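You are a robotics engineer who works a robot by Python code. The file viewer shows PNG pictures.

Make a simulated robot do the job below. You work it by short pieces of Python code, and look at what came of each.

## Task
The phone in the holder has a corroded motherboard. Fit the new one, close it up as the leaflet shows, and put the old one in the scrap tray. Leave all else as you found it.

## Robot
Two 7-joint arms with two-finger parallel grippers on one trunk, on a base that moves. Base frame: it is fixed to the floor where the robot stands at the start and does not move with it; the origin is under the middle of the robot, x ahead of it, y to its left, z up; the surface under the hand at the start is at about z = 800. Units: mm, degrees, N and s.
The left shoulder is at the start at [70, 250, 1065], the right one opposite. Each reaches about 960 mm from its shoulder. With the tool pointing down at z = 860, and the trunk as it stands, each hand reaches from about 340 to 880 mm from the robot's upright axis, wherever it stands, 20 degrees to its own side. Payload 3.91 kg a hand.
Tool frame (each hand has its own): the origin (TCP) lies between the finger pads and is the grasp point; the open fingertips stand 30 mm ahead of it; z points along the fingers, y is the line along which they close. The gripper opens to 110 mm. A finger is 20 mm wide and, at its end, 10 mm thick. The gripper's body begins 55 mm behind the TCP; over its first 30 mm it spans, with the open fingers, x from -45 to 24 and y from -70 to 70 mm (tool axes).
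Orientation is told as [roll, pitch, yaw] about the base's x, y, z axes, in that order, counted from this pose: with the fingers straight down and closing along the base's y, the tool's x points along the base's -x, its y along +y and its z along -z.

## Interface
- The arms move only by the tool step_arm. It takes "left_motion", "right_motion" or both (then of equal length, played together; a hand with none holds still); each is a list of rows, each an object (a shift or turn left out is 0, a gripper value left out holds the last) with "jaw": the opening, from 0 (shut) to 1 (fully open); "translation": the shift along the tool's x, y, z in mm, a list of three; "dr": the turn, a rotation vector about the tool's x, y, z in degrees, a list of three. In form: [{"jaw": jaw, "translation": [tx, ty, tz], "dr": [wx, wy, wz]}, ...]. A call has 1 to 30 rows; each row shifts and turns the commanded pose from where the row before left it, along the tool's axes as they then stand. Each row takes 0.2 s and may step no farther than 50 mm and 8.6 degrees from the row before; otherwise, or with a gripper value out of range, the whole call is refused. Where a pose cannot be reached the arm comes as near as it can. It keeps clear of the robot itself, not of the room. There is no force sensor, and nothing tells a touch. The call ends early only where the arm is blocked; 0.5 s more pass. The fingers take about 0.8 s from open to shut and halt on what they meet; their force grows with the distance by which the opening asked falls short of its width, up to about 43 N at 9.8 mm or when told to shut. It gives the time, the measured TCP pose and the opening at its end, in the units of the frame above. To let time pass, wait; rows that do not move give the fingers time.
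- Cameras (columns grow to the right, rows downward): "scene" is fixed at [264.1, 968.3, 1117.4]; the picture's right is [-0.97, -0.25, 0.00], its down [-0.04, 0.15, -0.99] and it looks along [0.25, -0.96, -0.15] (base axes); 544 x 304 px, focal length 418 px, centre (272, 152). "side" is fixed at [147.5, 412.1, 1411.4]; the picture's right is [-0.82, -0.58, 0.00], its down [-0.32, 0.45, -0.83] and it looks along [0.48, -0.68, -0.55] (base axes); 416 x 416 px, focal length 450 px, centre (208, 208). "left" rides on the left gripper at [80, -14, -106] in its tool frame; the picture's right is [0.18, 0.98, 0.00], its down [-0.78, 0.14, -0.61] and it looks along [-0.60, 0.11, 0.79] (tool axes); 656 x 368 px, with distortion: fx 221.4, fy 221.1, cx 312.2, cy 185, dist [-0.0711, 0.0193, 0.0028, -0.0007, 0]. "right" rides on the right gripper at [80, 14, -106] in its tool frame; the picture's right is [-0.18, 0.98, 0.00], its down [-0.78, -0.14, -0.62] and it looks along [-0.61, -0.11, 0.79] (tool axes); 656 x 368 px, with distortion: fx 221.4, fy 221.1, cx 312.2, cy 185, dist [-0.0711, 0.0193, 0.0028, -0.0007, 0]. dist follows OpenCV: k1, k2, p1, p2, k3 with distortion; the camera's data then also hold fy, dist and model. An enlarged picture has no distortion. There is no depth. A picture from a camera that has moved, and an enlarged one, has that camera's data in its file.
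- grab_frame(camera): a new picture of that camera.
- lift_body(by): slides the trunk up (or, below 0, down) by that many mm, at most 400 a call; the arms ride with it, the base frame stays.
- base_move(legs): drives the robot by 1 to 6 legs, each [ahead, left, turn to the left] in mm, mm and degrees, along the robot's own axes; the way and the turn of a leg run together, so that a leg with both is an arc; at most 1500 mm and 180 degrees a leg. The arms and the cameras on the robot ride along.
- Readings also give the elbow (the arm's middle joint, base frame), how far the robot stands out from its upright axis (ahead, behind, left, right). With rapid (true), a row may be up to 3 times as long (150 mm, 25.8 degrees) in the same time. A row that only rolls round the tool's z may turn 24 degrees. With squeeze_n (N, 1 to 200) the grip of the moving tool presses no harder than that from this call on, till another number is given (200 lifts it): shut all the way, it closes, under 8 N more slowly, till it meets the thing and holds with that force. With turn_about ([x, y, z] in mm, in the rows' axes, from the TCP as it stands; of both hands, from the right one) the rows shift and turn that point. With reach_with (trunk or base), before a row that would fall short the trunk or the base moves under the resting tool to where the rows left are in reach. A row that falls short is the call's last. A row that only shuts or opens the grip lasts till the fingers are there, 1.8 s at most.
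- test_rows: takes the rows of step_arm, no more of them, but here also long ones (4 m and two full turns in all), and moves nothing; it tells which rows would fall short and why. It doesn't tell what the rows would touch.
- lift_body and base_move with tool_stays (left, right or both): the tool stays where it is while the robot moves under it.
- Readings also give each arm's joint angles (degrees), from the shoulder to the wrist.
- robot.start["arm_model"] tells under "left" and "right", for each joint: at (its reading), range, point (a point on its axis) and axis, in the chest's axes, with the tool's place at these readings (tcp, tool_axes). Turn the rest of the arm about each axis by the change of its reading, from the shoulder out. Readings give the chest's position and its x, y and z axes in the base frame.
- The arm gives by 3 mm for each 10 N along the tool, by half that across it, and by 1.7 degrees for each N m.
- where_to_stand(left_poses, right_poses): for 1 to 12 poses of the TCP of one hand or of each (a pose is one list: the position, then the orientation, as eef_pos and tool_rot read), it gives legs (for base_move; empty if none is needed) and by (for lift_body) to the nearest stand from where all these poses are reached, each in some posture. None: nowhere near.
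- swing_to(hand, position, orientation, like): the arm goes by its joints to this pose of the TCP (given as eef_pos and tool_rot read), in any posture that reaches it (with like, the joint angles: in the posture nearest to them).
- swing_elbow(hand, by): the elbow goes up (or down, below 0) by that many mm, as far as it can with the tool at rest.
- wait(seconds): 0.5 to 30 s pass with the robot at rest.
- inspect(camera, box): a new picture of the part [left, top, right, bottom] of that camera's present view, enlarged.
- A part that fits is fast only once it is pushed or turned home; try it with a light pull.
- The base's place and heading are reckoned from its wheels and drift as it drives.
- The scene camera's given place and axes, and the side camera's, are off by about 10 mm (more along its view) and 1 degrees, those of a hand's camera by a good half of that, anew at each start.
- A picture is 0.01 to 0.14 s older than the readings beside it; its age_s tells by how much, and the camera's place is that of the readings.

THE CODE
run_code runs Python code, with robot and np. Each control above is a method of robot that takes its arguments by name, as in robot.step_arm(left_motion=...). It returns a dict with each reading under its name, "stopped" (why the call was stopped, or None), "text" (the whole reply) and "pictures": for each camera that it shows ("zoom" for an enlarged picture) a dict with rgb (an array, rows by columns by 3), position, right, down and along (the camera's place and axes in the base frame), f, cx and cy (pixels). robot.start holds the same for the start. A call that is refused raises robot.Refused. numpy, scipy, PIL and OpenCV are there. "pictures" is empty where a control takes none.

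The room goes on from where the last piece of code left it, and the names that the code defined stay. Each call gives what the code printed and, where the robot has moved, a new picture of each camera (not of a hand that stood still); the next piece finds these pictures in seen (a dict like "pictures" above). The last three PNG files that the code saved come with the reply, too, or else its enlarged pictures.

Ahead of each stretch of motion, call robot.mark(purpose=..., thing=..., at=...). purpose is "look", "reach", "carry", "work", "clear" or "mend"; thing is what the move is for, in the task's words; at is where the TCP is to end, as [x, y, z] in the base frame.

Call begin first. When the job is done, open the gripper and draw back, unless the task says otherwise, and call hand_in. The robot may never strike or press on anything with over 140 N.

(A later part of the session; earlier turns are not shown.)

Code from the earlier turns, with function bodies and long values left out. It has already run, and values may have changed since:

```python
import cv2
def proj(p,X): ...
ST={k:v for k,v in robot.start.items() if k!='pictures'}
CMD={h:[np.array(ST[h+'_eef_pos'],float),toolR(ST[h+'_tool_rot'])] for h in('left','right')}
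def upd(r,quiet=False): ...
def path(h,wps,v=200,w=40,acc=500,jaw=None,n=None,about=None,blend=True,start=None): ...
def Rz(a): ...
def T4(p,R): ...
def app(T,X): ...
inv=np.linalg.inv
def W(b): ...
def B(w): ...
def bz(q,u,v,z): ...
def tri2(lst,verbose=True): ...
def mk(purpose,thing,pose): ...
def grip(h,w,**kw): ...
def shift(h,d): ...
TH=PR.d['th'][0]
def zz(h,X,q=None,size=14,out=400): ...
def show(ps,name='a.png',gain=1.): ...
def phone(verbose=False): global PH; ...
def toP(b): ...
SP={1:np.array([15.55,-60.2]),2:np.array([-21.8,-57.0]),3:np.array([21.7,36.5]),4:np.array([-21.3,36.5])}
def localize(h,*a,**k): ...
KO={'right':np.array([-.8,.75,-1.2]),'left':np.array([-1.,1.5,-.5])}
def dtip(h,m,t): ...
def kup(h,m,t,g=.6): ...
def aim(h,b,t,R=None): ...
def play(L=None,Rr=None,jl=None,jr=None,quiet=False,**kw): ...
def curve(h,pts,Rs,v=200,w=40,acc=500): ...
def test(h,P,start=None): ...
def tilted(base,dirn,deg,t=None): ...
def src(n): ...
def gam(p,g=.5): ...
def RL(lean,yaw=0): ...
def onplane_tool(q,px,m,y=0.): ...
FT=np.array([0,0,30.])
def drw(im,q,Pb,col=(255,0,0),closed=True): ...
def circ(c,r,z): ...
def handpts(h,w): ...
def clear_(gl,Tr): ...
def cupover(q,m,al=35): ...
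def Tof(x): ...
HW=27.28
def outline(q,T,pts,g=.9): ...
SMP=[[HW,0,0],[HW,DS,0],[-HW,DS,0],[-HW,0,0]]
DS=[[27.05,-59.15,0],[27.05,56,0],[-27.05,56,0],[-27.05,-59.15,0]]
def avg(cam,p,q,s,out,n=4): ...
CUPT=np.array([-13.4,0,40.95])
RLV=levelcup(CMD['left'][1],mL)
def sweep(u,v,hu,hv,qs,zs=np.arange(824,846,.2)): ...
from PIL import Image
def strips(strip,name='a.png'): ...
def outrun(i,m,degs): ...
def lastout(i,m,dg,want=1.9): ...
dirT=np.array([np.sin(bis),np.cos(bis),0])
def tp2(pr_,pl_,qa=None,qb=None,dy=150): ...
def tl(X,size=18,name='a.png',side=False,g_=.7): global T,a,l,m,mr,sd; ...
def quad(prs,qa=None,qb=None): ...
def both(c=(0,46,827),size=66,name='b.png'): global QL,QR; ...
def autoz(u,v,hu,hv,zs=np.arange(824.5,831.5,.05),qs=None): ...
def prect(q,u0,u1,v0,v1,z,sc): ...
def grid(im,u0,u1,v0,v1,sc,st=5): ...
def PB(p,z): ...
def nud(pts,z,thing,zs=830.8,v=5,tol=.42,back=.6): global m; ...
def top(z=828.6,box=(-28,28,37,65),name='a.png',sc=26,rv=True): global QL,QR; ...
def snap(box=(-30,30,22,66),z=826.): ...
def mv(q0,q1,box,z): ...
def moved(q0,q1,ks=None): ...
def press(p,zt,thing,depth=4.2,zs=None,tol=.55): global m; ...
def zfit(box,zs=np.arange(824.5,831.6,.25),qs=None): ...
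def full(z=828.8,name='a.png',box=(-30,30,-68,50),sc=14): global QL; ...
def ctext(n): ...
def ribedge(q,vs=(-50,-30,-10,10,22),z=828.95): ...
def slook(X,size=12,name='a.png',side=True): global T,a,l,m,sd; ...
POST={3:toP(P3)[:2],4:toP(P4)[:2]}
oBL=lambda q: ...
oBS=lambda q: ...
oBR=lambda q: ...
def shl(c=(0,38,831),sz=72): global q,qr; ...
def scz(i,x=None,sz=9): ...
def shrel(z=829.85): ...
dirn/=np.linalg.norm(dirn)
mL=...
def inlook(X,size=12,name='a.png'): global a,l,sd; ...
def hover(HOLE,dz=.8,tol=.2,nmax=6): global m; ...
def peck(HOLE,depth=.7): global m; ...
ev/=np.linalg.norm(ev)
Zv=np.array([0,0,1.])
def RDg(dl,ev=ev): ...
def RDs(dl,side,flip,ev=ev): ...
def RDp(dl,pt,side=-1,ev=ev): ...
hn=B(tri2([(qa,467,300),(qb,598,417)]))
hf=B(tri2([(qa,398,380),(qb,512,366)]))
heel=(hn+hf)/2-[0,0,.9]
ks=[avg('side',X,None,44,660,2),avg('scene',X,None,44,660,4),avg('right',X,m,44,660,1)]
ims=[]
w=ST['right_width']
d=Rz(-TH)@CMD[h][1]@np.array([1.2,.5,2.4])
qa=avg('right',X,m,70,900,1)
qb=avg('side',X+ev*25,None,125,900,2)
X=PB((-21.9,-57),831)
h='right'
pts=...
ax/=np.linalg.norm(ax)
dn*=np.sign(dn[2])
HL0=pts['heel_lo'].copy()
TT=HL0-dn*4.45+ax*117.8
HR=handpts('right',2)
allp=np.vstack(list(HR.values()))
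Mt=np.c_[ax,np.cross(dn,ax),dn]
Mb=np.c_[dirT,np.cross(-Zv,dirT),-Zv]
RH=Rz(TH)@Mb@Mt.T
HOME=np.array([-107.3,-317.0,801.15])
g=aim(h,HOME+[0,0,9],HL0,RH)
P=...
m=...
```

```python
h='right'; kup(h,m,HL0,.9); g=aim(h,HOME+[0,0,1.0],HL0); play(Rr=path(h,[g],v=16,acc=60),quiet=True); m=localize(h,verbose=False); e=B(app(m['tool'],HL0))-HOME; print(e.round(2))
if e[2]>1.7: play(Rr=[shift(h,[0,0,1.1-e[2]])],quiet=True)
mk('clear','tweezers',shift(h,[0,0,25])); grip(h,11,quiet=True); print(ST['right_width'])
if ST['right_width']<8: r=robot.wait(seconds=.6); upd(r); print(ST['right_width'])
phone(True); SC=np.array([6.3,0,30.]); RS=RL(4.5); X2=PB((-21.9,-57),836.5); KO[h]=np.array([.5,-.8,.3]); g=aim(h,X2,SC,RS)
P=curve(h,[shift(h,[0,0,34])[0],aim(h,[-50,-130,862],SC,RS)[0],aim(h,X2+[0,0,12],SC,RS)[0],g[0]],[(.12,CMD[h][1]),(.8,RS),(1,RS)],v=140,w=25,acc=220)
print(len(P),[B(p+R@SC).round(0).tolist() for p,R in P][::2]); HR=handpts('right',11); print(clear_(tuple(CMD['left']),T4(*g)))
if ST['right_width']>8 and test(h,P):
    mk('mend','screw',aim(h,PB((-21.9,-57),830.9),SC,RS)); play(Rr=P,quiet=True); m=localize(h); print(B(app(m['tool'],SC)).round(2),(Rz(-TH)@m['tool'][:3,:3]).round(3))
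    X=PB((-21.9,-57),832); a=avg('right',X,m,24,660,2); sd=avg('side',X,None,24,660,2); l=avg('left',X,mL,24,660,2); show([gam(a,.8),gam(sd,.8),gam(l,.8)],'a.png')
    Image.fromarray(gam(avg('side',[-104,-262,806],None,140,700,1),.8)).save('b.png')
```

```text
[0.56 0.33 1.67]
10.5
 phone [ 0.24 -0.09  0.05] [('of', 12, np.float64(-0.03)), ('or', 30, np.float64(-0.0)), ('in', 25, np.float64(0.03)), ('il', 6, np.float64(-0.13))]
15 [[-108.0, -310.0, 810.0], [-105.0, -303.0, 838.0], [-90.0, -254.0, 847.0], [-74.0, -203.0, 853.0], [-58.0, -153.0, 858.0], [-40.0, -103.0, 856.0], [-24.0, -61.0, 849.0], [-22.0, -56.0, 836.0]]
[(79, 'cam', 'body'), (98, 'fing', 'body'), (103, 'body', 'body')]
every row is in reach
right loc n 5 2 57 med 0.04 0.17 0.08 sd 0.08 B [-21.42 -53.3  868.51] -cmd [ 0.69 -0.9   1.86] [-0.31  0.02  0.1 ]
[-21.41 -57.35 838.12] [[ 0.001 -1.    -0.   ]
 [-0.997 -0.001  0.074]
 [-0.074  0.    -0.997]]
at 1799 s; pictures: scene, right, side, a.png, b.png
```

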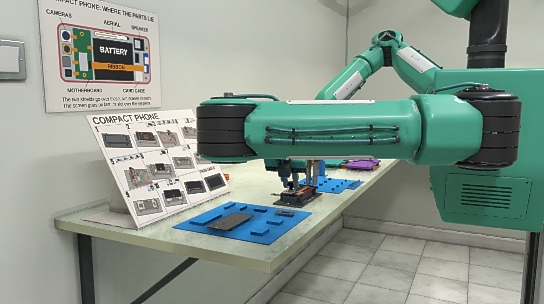

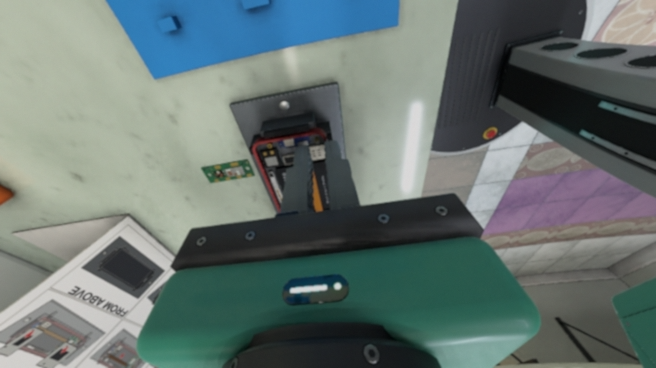

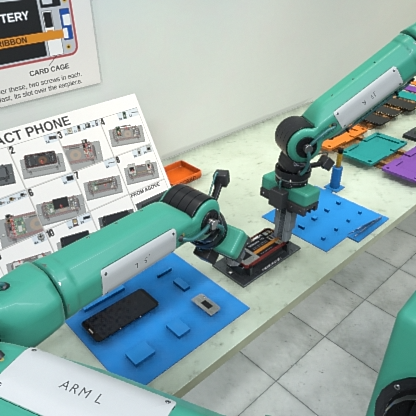

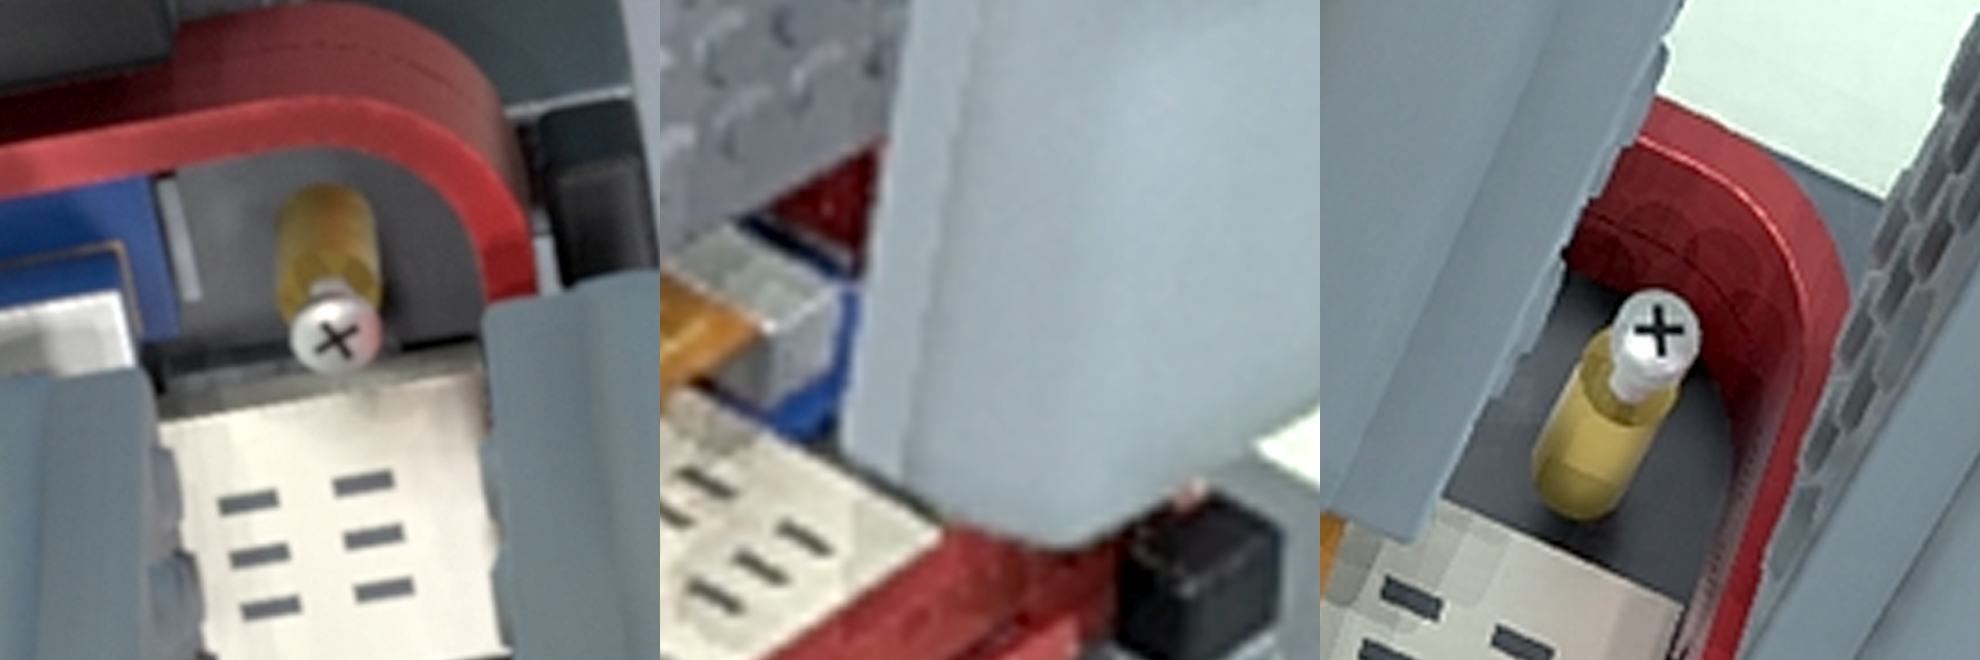

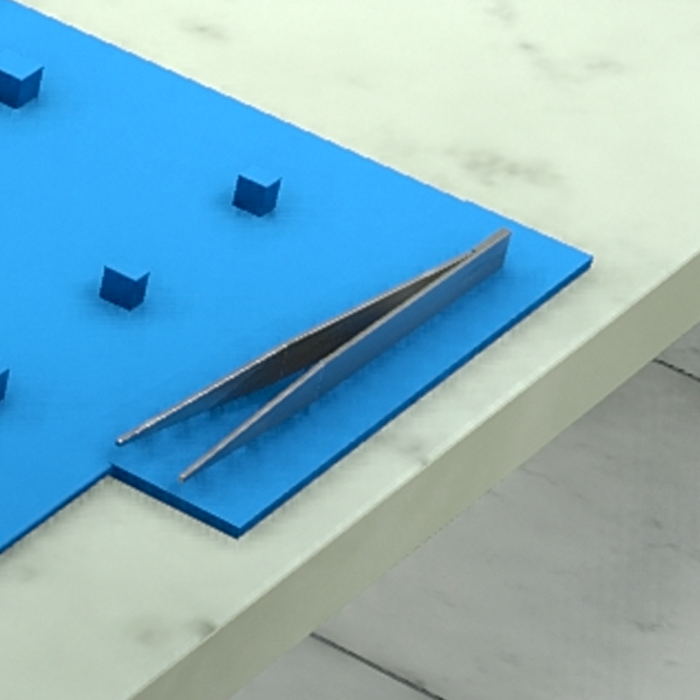

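```python
h='right'; print(FT); S2=B(tri2([(a,337,340),(l,340,331)])); print(toP(S2).round(2))
kup(h,m,SC,.9); tg=np.array([S2[0],S2[1],831.2])
play(Rr=path(h,[aim(h,tg,SC)],v=10,acc=50),quiet=True); m=localize(h,verbose=False); print((B(app(m['tool'],SC))-tg).round(2))
def flook(X,size=16,name='a.png'):
    global a,l,sd
    w=ST['right_width']; print('SC',B(app(m['tool'],SC)).round(2),'w',w,'d',(dtip('right',m,SC)-KO['right']).round(2))
    a=avg('right',X,m,size,660,2); l=avg('left',X,mL,size,660,2); sd=avg('scene',X,None,size*2.2,660,3); ims=[]
    for k in (a,l,sd):
        im=gam(k,.7).copy()
        for sg in (-1,1): drw(im,k,[B(app(m['tool'],np.array(p,float))) for p in ([10,sg*w/2,26],[10,sg*w/2,30],[-10,sg*w/2,30])])
        ims.append(im)
    show(ims,name)
flook(S2,18)
```

```text
[ 0.  0. 30.]
B [-21.87 -56.89 832.41] miss [0.05, 0.05]
[-22.16 -56.78 832.41]
[-0.21  0.79  1.2 ]
SC [-22.08 -56.1  832.4 ] w 10.5 d [-0.25  0.78  1.22]
at 1800 s; pictures: scene, right, side, a.png
```

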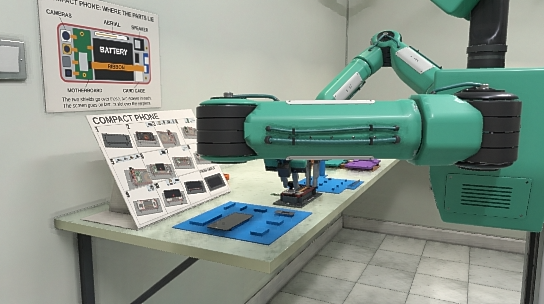

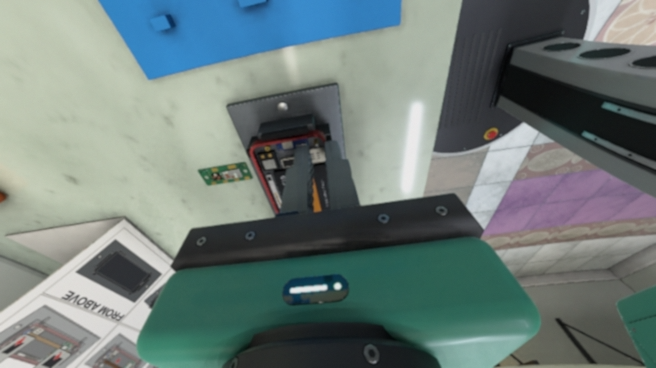

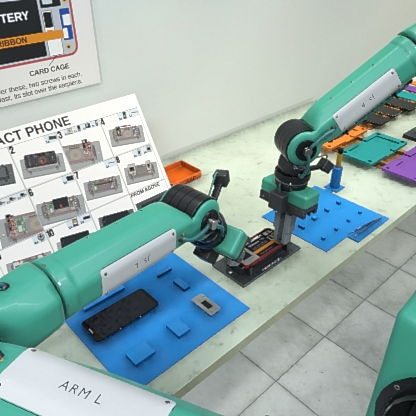

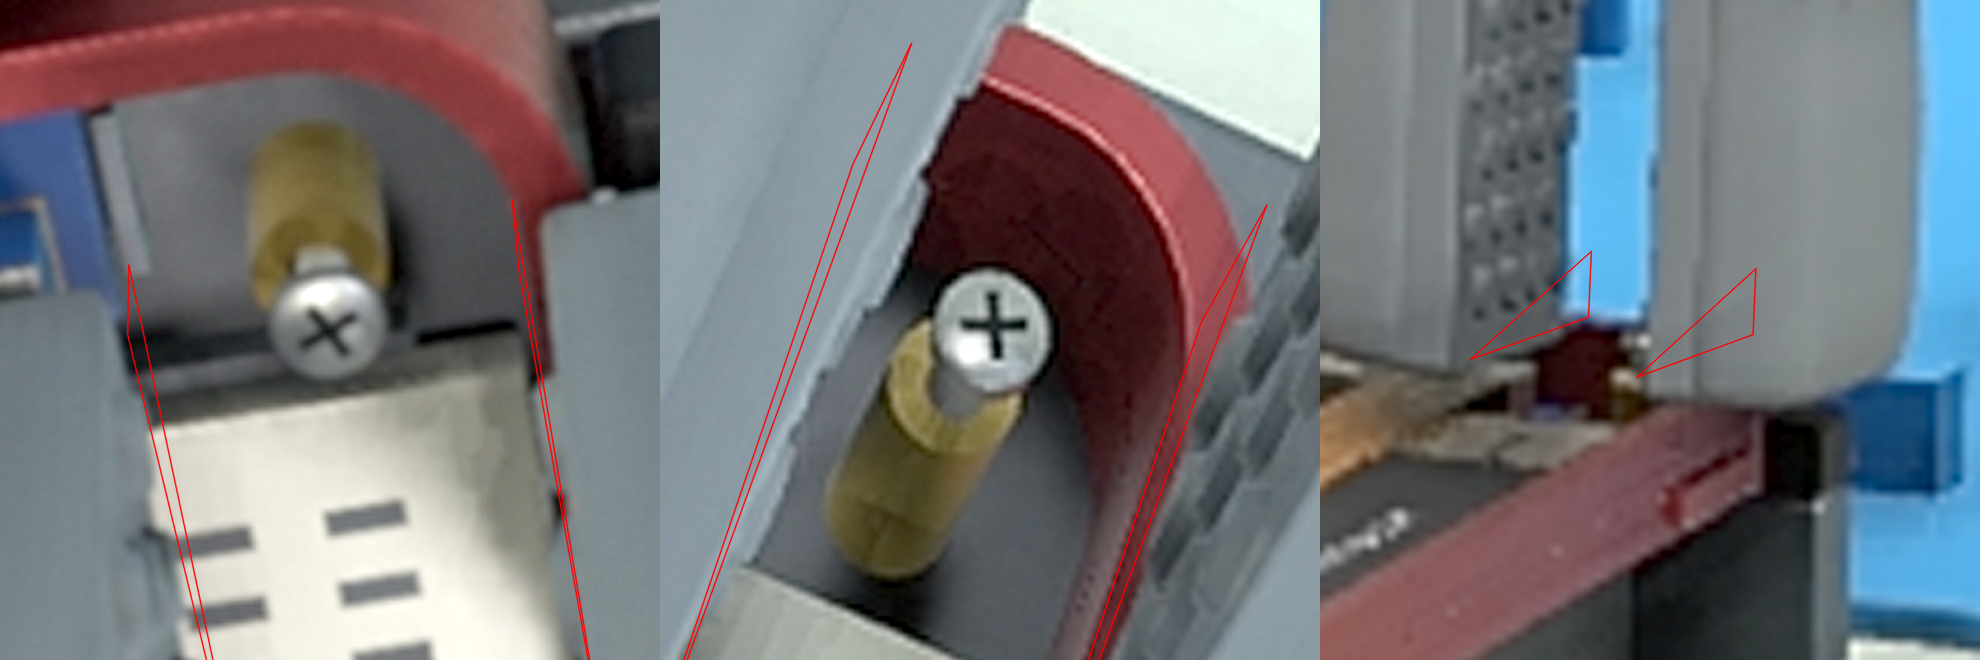

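```python
h='right'; e=tg-B(app(m['tool'],SC)); play(Rr=[shift(h,[e[0]*.8,e[1]*.8,-1.5])],quiet=True); m=localize(h,verbose=False); flook(S2,18)
```

```text
SC [-22.04 -56.16 832.3 ] w 10.5 d [-0.41  1.41  2.58]
at 1801 s; pictures: scene, side, a.png
```

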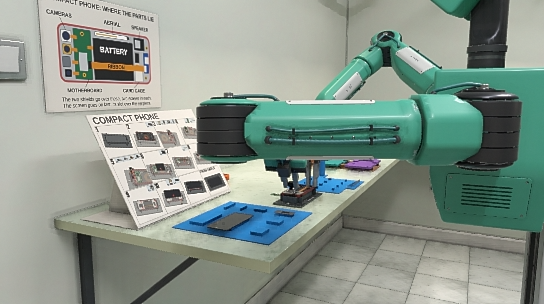

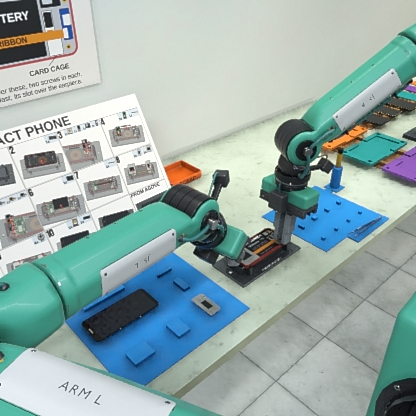

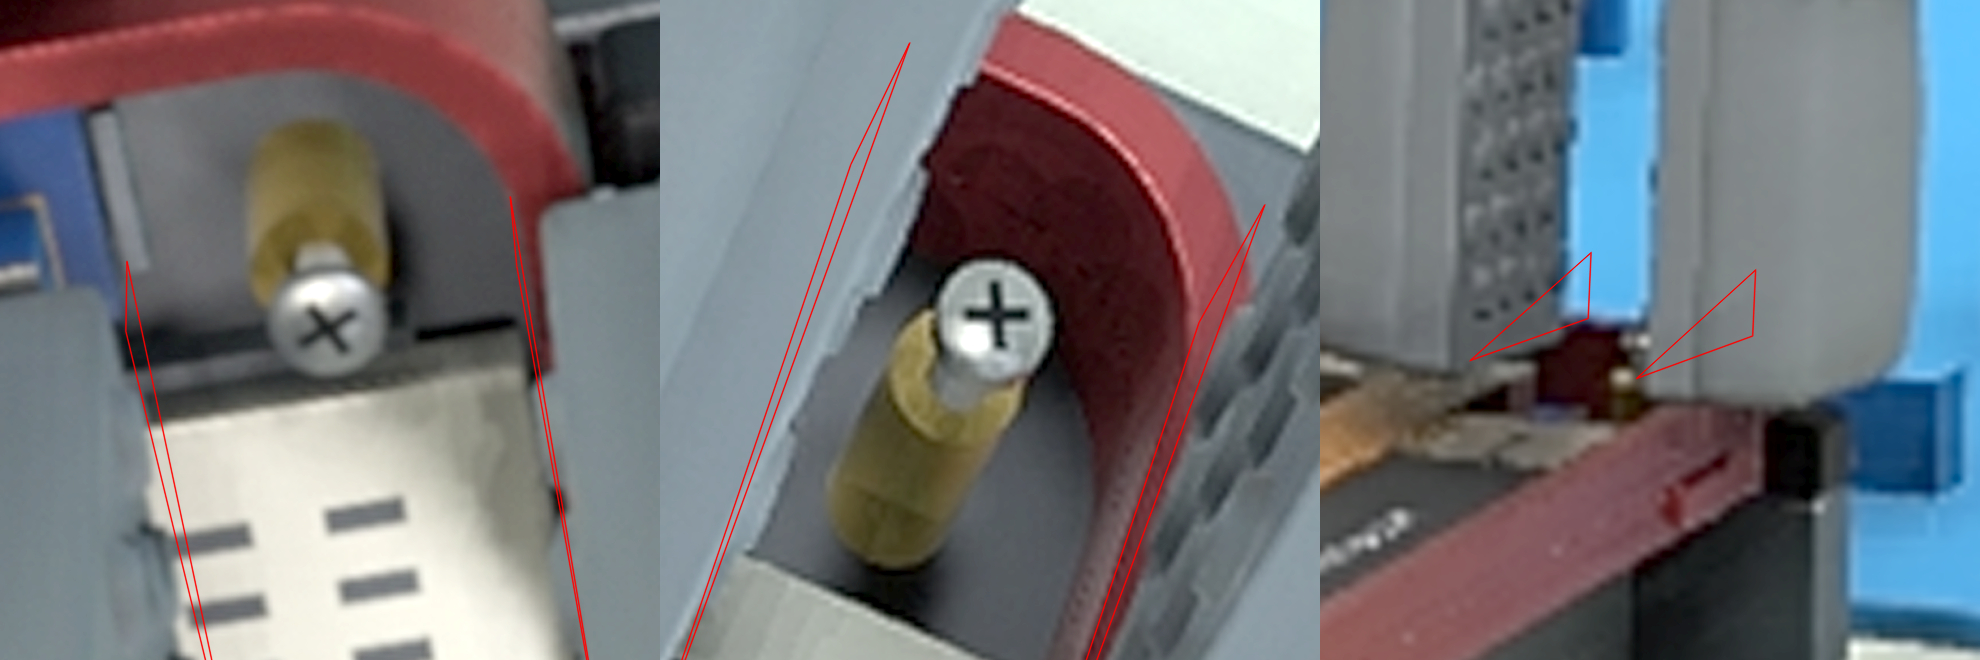

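```python
h='right'; play(Rr=[shift(h,[.2,.5,2.1])],quiet=True); m=localize(h,verbose=False); c=B(app(m['tool'],SC)); print(c.round(2))
if c[2]>832.6:
    play(Rr=[shift(h,[0,0,832.1-c[2]])],quiet=True); m=localize(h,verbose=False); c=B(app(m['tool'],SC)); print(c.round(2))
if c[2]<832.62 and abs(c[0]-S2[0])<.45:
    grip(h,0,squeeze_n=7,quiet=True); print(ST['right_width']); m=localize(h,verbose=False)
flook(S2,14)
```

```text
[-22.08 -56.22 832.6 ]
2.8
SC [-21.6  -55.72 831.95] w 2.8 d [-0.17  1.31  0.08]
at 1803 s; pictures: scene, right, side, a.png
```

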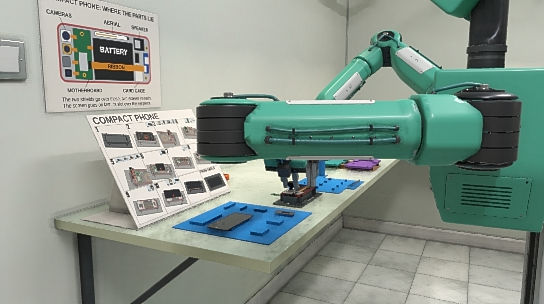

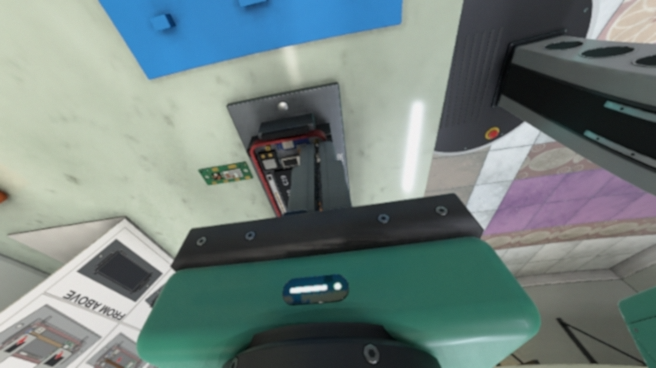

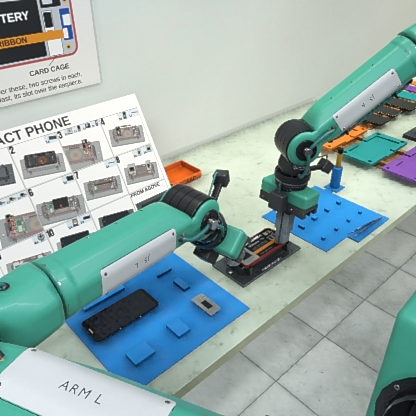

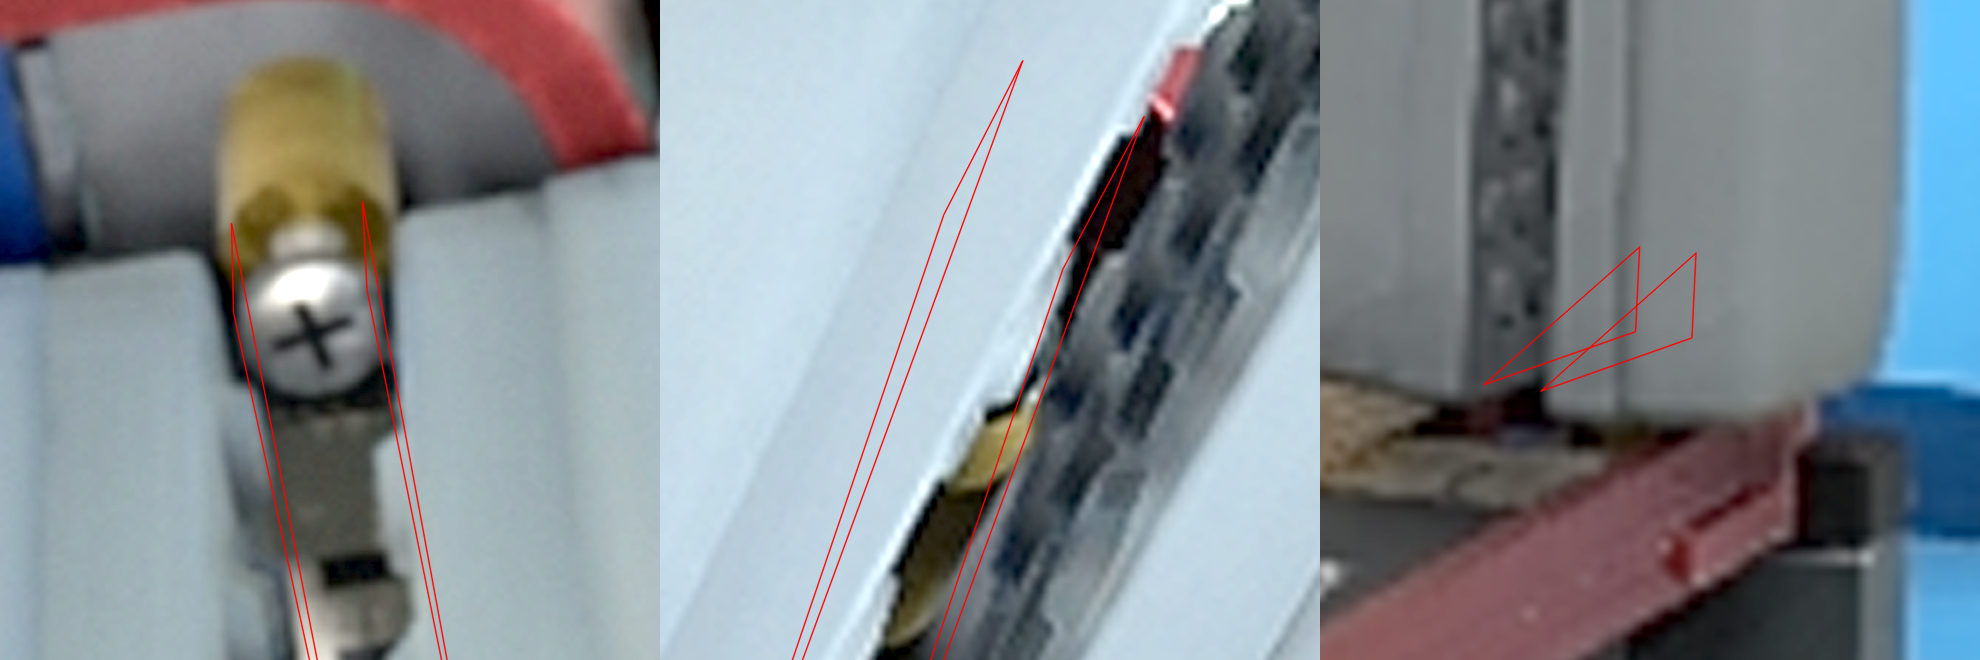

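```python
h='right'; Hd=bz(a,315,337,S2[2]); print(Hd.round(2)); HD=app(inv(m['tool']),W(Hd)); print(HD.round(2)); m_pick=m
play(Rr=path(h,[shift(h,[0,0,7])],v=7,acc=25),quiet=True); m=localize(h,verbose=False); Hd=B(app(m['tool'],HD)); print(Hd.round(2),ST['right_width'])
a=avg('right',Hd-[0,0,2],m,12,660,2); im=gam(a,.7).copy(); drw(im,a,circ(Hd[:2],.7,Hd[2]-3.9),(0,255,0)); p=proj(a,W(Hd)); cv2.drawMarker(im,(int(p[0]),int(p[1])),(255,0,0),cv2.MARKER_CROSS,9,1)
X=PB((-21.9,-57),829.3); pr2=avg('right',X,m,12,660,2); pl2=avg('left',X,mL,12,660,2); show([im,gam(pr2,.7),gam(pl2,.7)],'a.png')
X1=PB(SP[1],829.3); pr1=avg('right',X1,m,12,500,2); pl1=avg('left',X1,mL,12,500,2); show([gam(pr1,.7),gam(pl1,.7),gam(avg('scene',Hd,None,30,500,3),.7)],'b.png')
```

```text
[-21.52 -56.76 832.38]
[ 7.3  -0.07 29.49]
[-20.96 -58.17 838.64] 3.0
at 1804 s; pictures: scene, right, side, a.png, b.png
```

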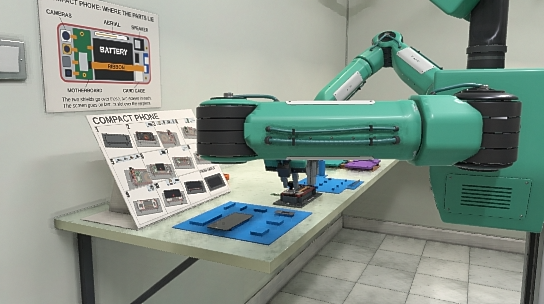

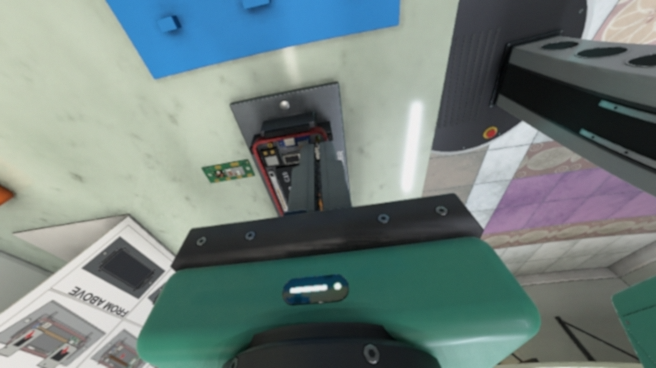

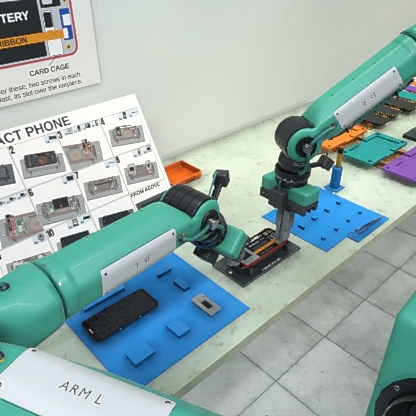

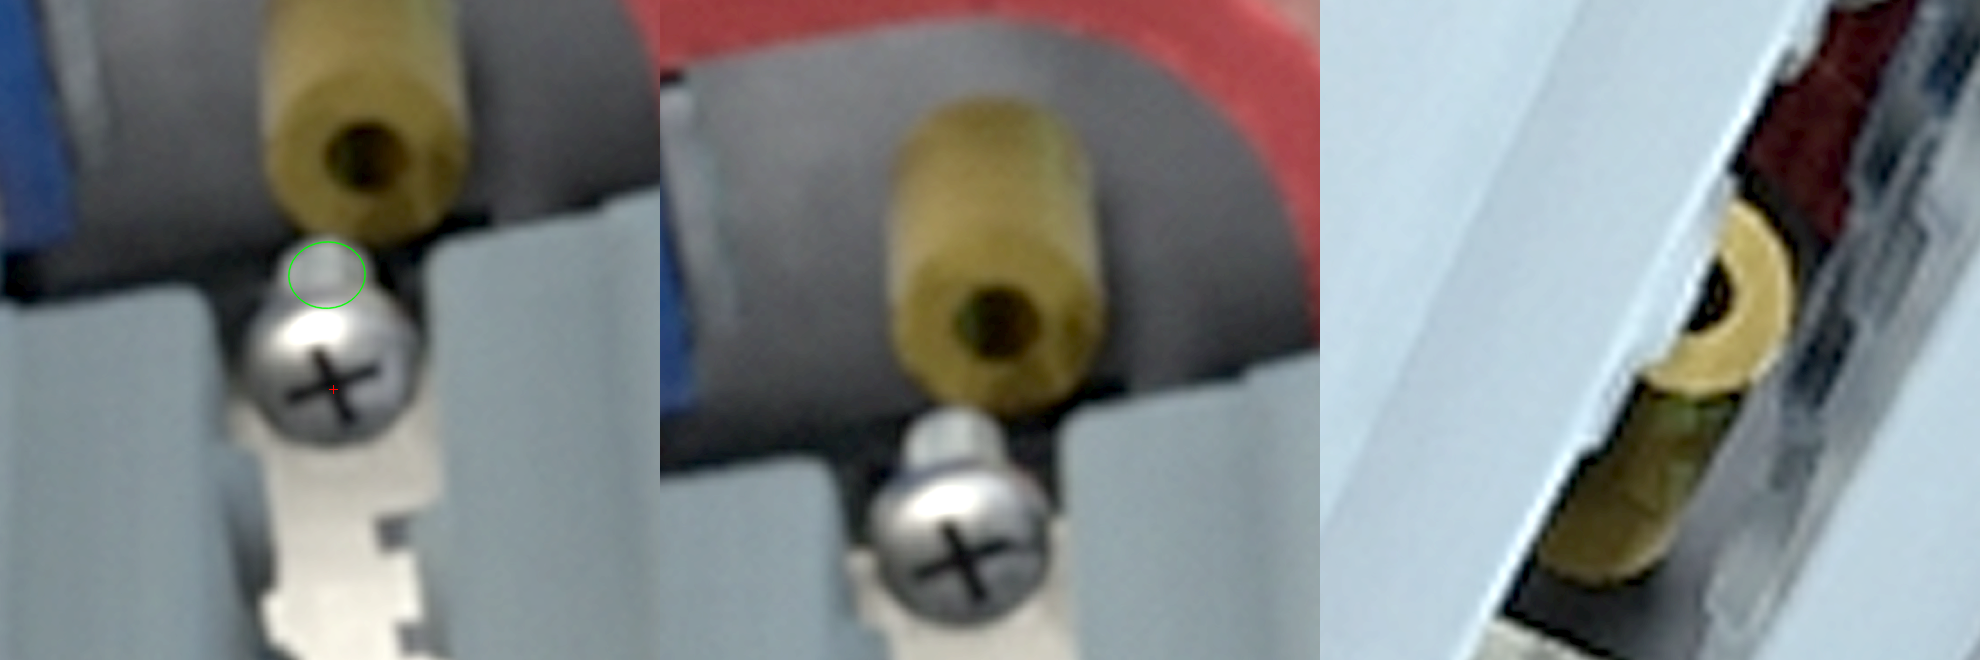

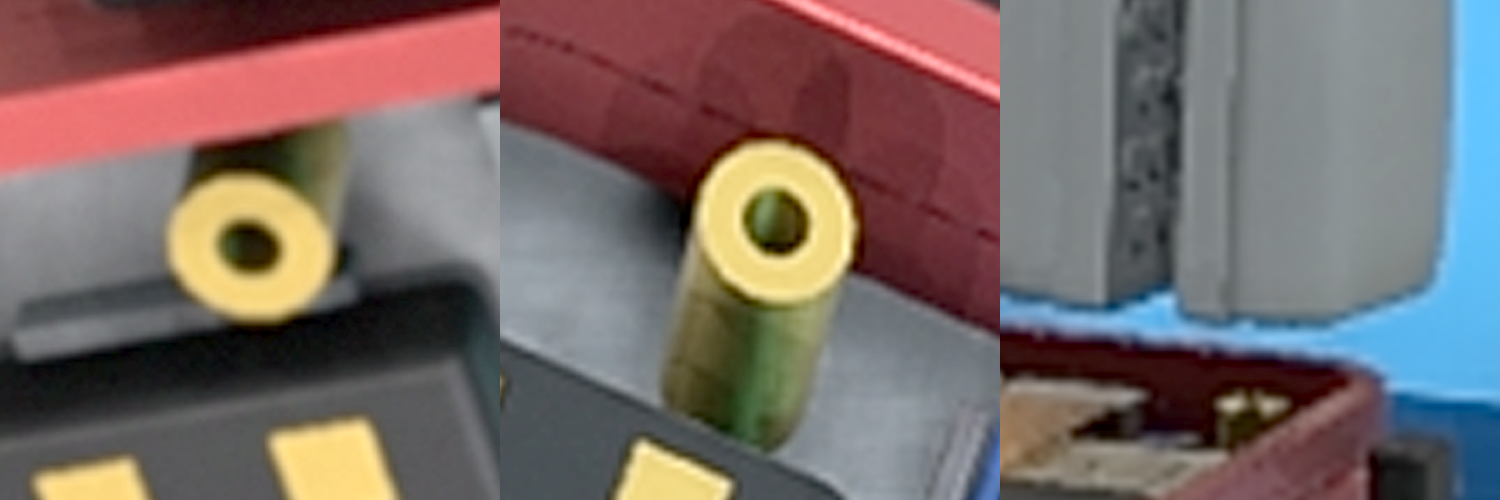

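```python
SE=app(inv(m['tool']),W(Hd-[0,0,3.95])); phone(True)
P2=B(tri2([(pr2,335,322),(pl2,370,293)])); P1=B(tri2([(pr1,248,247),(pl1,275,221)])); POST[2]=toP(P2)[:2]; POST[1]=toP(P1)[:2]; print(POST,SMP[:3] if 'SMP' in globals() else '',HW,DS)
HR=handpts('right',3); KO['left']=np.array([1.5,2.8,.2]); gp=aim('left',[2,-48.6,829.85-7.],CUPT,RLV); gt,ab=tilted(gp,dirn,18); gu=aim('left',[2,-48.6,852],CUPT,RLV)
for c in ([95,-100,848],[105,-95,848],[85,-110,848]):
    gR=aim('right',c,SC); print(c,clear_(gp,T4(*gR))[0],clear_(gt,T4(*gR))[0],clear_(gu,T4(*gR))[0])
gR=aim('right',[95,-100,848],SC)
gL=aim('left',[-31.2,180.0,815.5],CUPT,RLV); KO['left']=np.array([-.1,3.3,.1]); gL=aim('left',[-31.2,180.0,815.5],CUPT,RLV)
PL=curve('left',[aim('left',[-28,165,846],CUPT,RLV)[0],aim('left',[-31.2,180,836],CUPT,RLV)[0],gL[0]],[(1,RLV)],v=100,acc=180)
PR_=curve('right',[shift('right',[8,-4,9])[0],gR[0]],[(1,CMD['right'][1])],v=80,acc=120)
print(len(PL),len(PR_))
if test('left',PL) and test('right',PR_) and clear_(gu,T4(*gR))[0][0]>14:
    mk('mend','small shield',gL); play(PL,PR_,quiet=True); mL=localize('left'); m=localize('right'); print(B(app(mL['tool'],CUPT)).round(2))
    q=zz('left',[-33,178,812],mL,75,700); T=B(app(m['tool'],HD)); show([cupover(q,mL,38.3),gam(zz('right',T,m,12,700),.8)])
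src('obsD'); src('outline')
```

```text
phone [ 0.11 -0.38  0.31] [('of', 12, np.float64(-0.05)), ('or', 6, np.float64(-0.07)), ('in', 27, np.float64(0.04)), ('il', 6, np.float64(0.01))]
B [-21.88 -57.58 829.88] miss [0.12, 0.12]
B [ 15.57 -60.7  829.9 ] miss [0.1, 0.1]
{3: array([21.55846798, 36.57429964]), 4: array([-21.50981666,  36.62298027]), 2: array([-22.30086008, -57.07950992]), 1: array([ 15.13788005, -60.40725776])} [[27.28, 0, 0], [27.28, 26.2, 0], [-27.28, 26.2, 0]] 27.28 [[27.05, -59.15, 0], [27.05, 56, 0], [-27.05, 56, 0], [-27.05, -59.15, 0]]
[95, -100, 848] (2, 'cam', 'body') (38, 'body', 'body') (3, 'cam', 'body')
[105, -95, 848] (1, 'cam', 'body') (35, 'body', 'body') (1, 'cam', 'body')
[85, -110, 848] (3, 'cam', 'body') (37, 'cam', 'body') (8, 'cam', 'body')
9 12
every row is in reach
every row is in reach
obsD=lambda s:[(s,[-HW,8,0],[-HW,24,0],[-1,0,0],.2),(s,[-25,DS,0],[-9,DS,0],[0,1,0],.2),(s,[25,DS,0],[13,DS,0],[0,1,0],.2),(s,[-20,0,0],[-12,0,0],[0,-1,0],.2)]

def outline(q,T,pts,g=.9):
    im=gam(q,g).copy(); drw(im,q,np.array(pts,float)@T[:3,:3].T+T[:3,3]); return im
at 1804 s; pictures: scene, side, 22678_zoom.png
```

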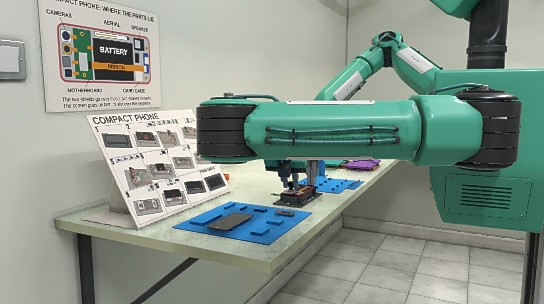

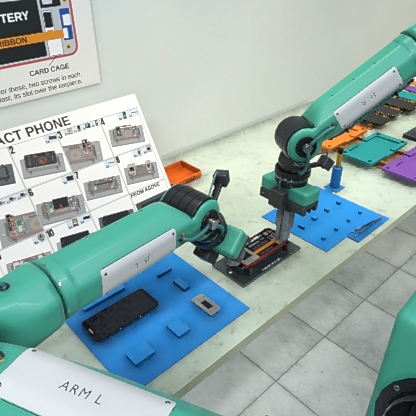

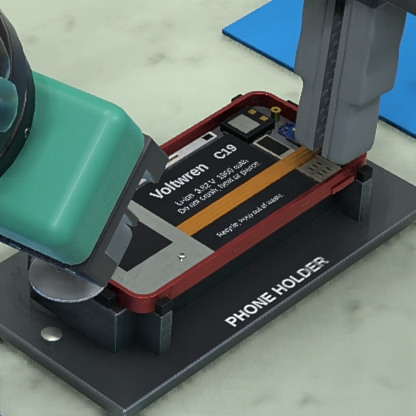

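```python
RW=RL(22); best=None
for c in ([70,-105,848],[80,-110,846],[62,-118,846]):
    gR=aim('right',c,SC,RW); cl=[clear_(x,T4(*gR))[0][0] for x in (gp,gt,gu)]; print(c,cl)
    if best is None and min(cl)>=20: best=gR
if best is not None:
    gR=best; PR_=curve('right',[shift('right',[8,-4,9])[0],gR[0]],[(.15,CMD['right'][1]),(1,RW)],v=80,w=18,acc=120); print(len(PR_))
    if test('left',PL) and test('right',PR_):
        mk('mend','small shield',gL); play(PL,PR_,quiet=True); mL=localize('left'); m=localize('right'); phone(True); print(B(app(mL['tool'],CUPT)).round(2))
        q=zz('left',[-33,178,812],mL,75,660); T=B(app(m['tool'],HD)); show([cupover(q,mL,38.3),gam(zz('right',T,m,12,660),.8),gam(zz('right',[0,-50,830],m,70,660),.8)])
```

```text
[70, -105, 848] [38, 43, 47]
[80, -110, 846] [45, 53, 55]
[62, -118, 846] [50, 51, 55]
11
every row is in reach
every row is in reach
left loc n 11 2 18 med 0.03 0.05 0.09 sd 0.04 B [-32.51 194.26 856.58] -cmd [1.55 2.97 0.75] [0.25 0.13 0.34]
right loc n 9 2 86 med 0.06 0.09 0.07 sd 0.08 B [  70.08 -109.84  876.97] -cmd [ 0.7  -0.52  0.52] [-0.32 -0.01  0.22]
 phone [ 0.09 -0.44  0.19] [('of', 28, np.float64(-0.02)), ('or', 24, np.float64(0.09)), ('in', 25, np.float64(0.02)), ('il', 30, np.float64(-0.01))]
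[-29.62 179.86 816.07]
at 1807 s; pictures: scene, right, left, side, a.png
```

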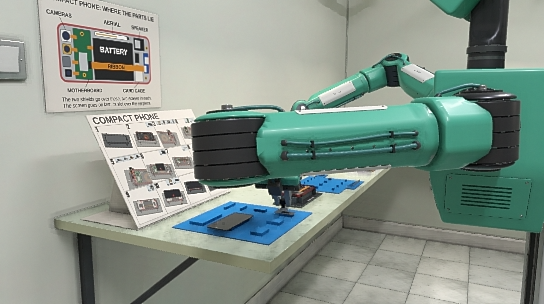

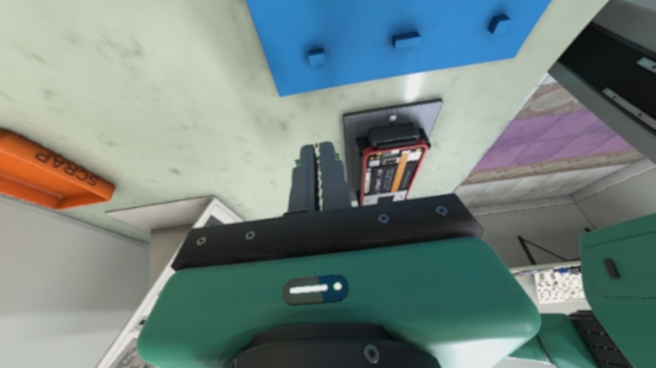

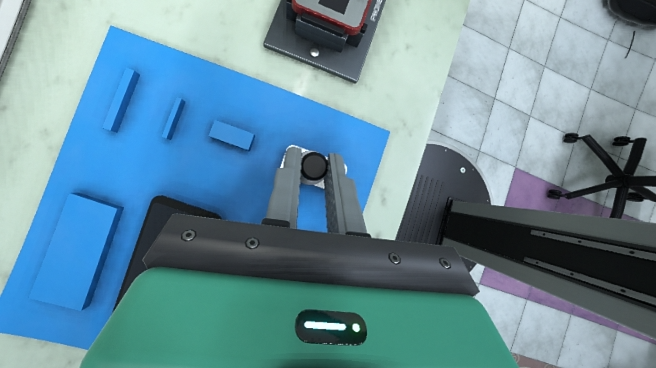

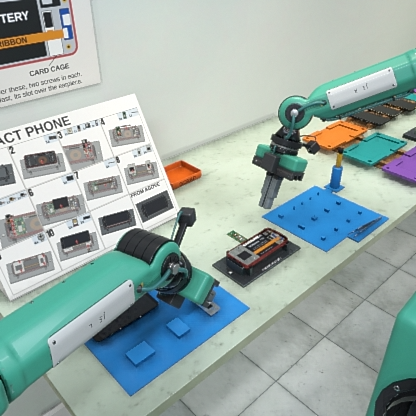

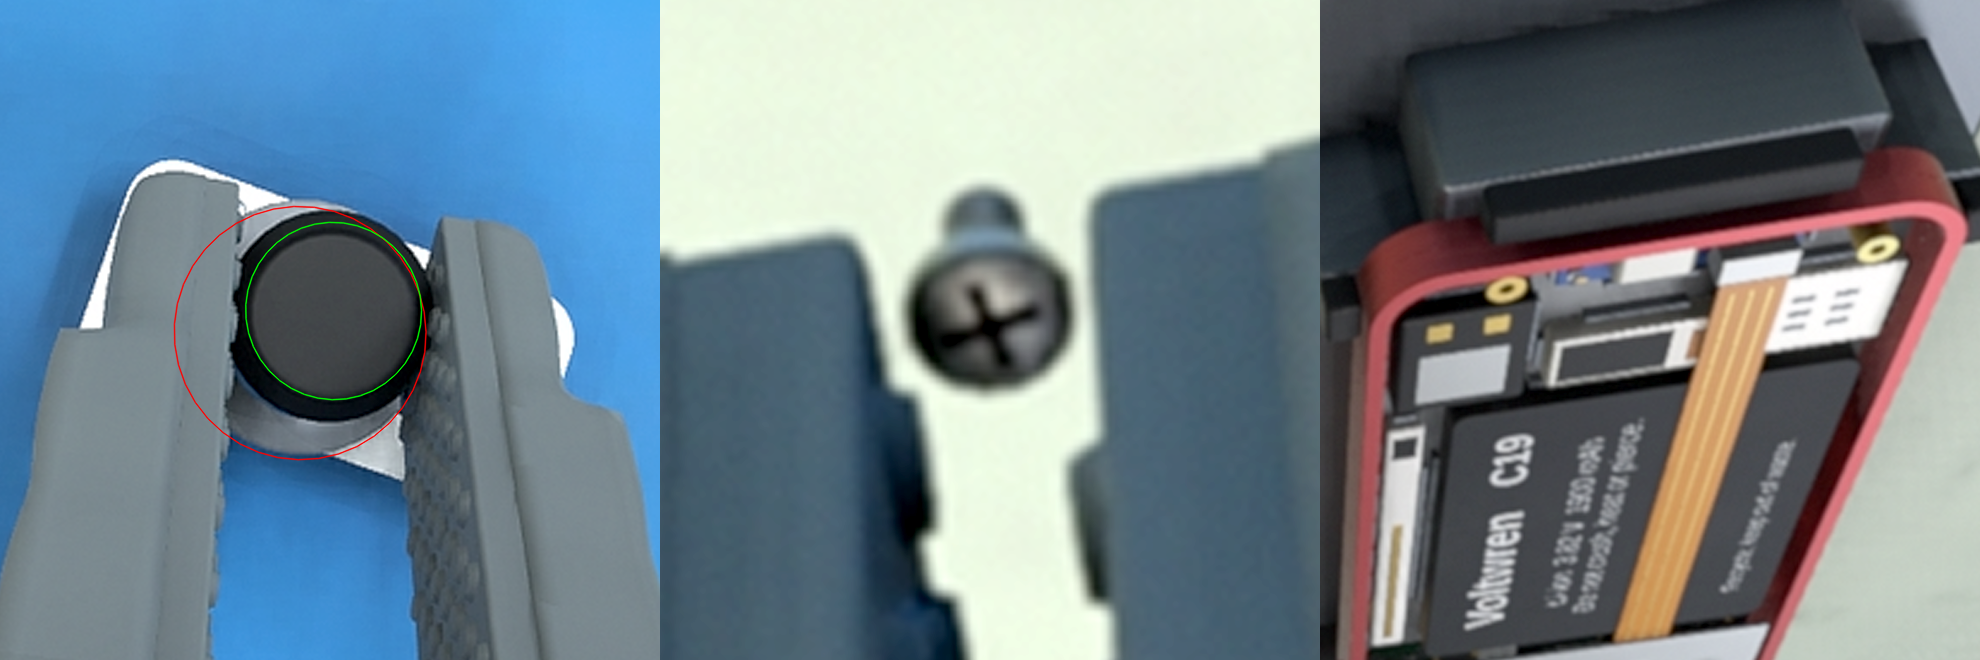

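```python
h='left'; kup(h,mL,CUPT,.85); xy=[-32.6,179.9]
g0=aim(h,[*xy,812.3],CUPT); P=[g0]+path(h,[aim(h,[*xy,809.85-5.7],CUPT)],v=14,start=g0)
mk('mend','small shield',P[-1]); play(P+[P[-1]],quiet=True); mL=localize(h,verbose=False); c0=B(app(mL['tool'],CUPT)); print(c0.round(2))
g=shift(h,[0,0,28]); play(path(h,[g],v=28,acc=60),quiet=True)
mL=localize(h); cb=B(app(mL['tool'],CUPT)); print(cb.round(2))
q=zz(h,cb+[-1,0,0],mL,70,900); s=avg('side',cb+[-1,0,0],None,70,900,2)
x0=np.r_[np.array([-33.7,165.1,809.85])+cb-c0,0,0,0]
show([outline(q,Tof(x0),SMP,1.),outline(s,Tof(x0),SMP)],'a.png')
```

```text
[-32.83 179.95 809.68]
left loc n 11 2 21 med 0.03 0.11 0.07 sd 0.05 B [-35.48 194.64 872.49] -cmd [1.28 3.34 0.51] [0.25 0.15 0.33]
[-32.6  180.25 831.98]
at 1810 s; pictures: scene, left, side, a.png
```

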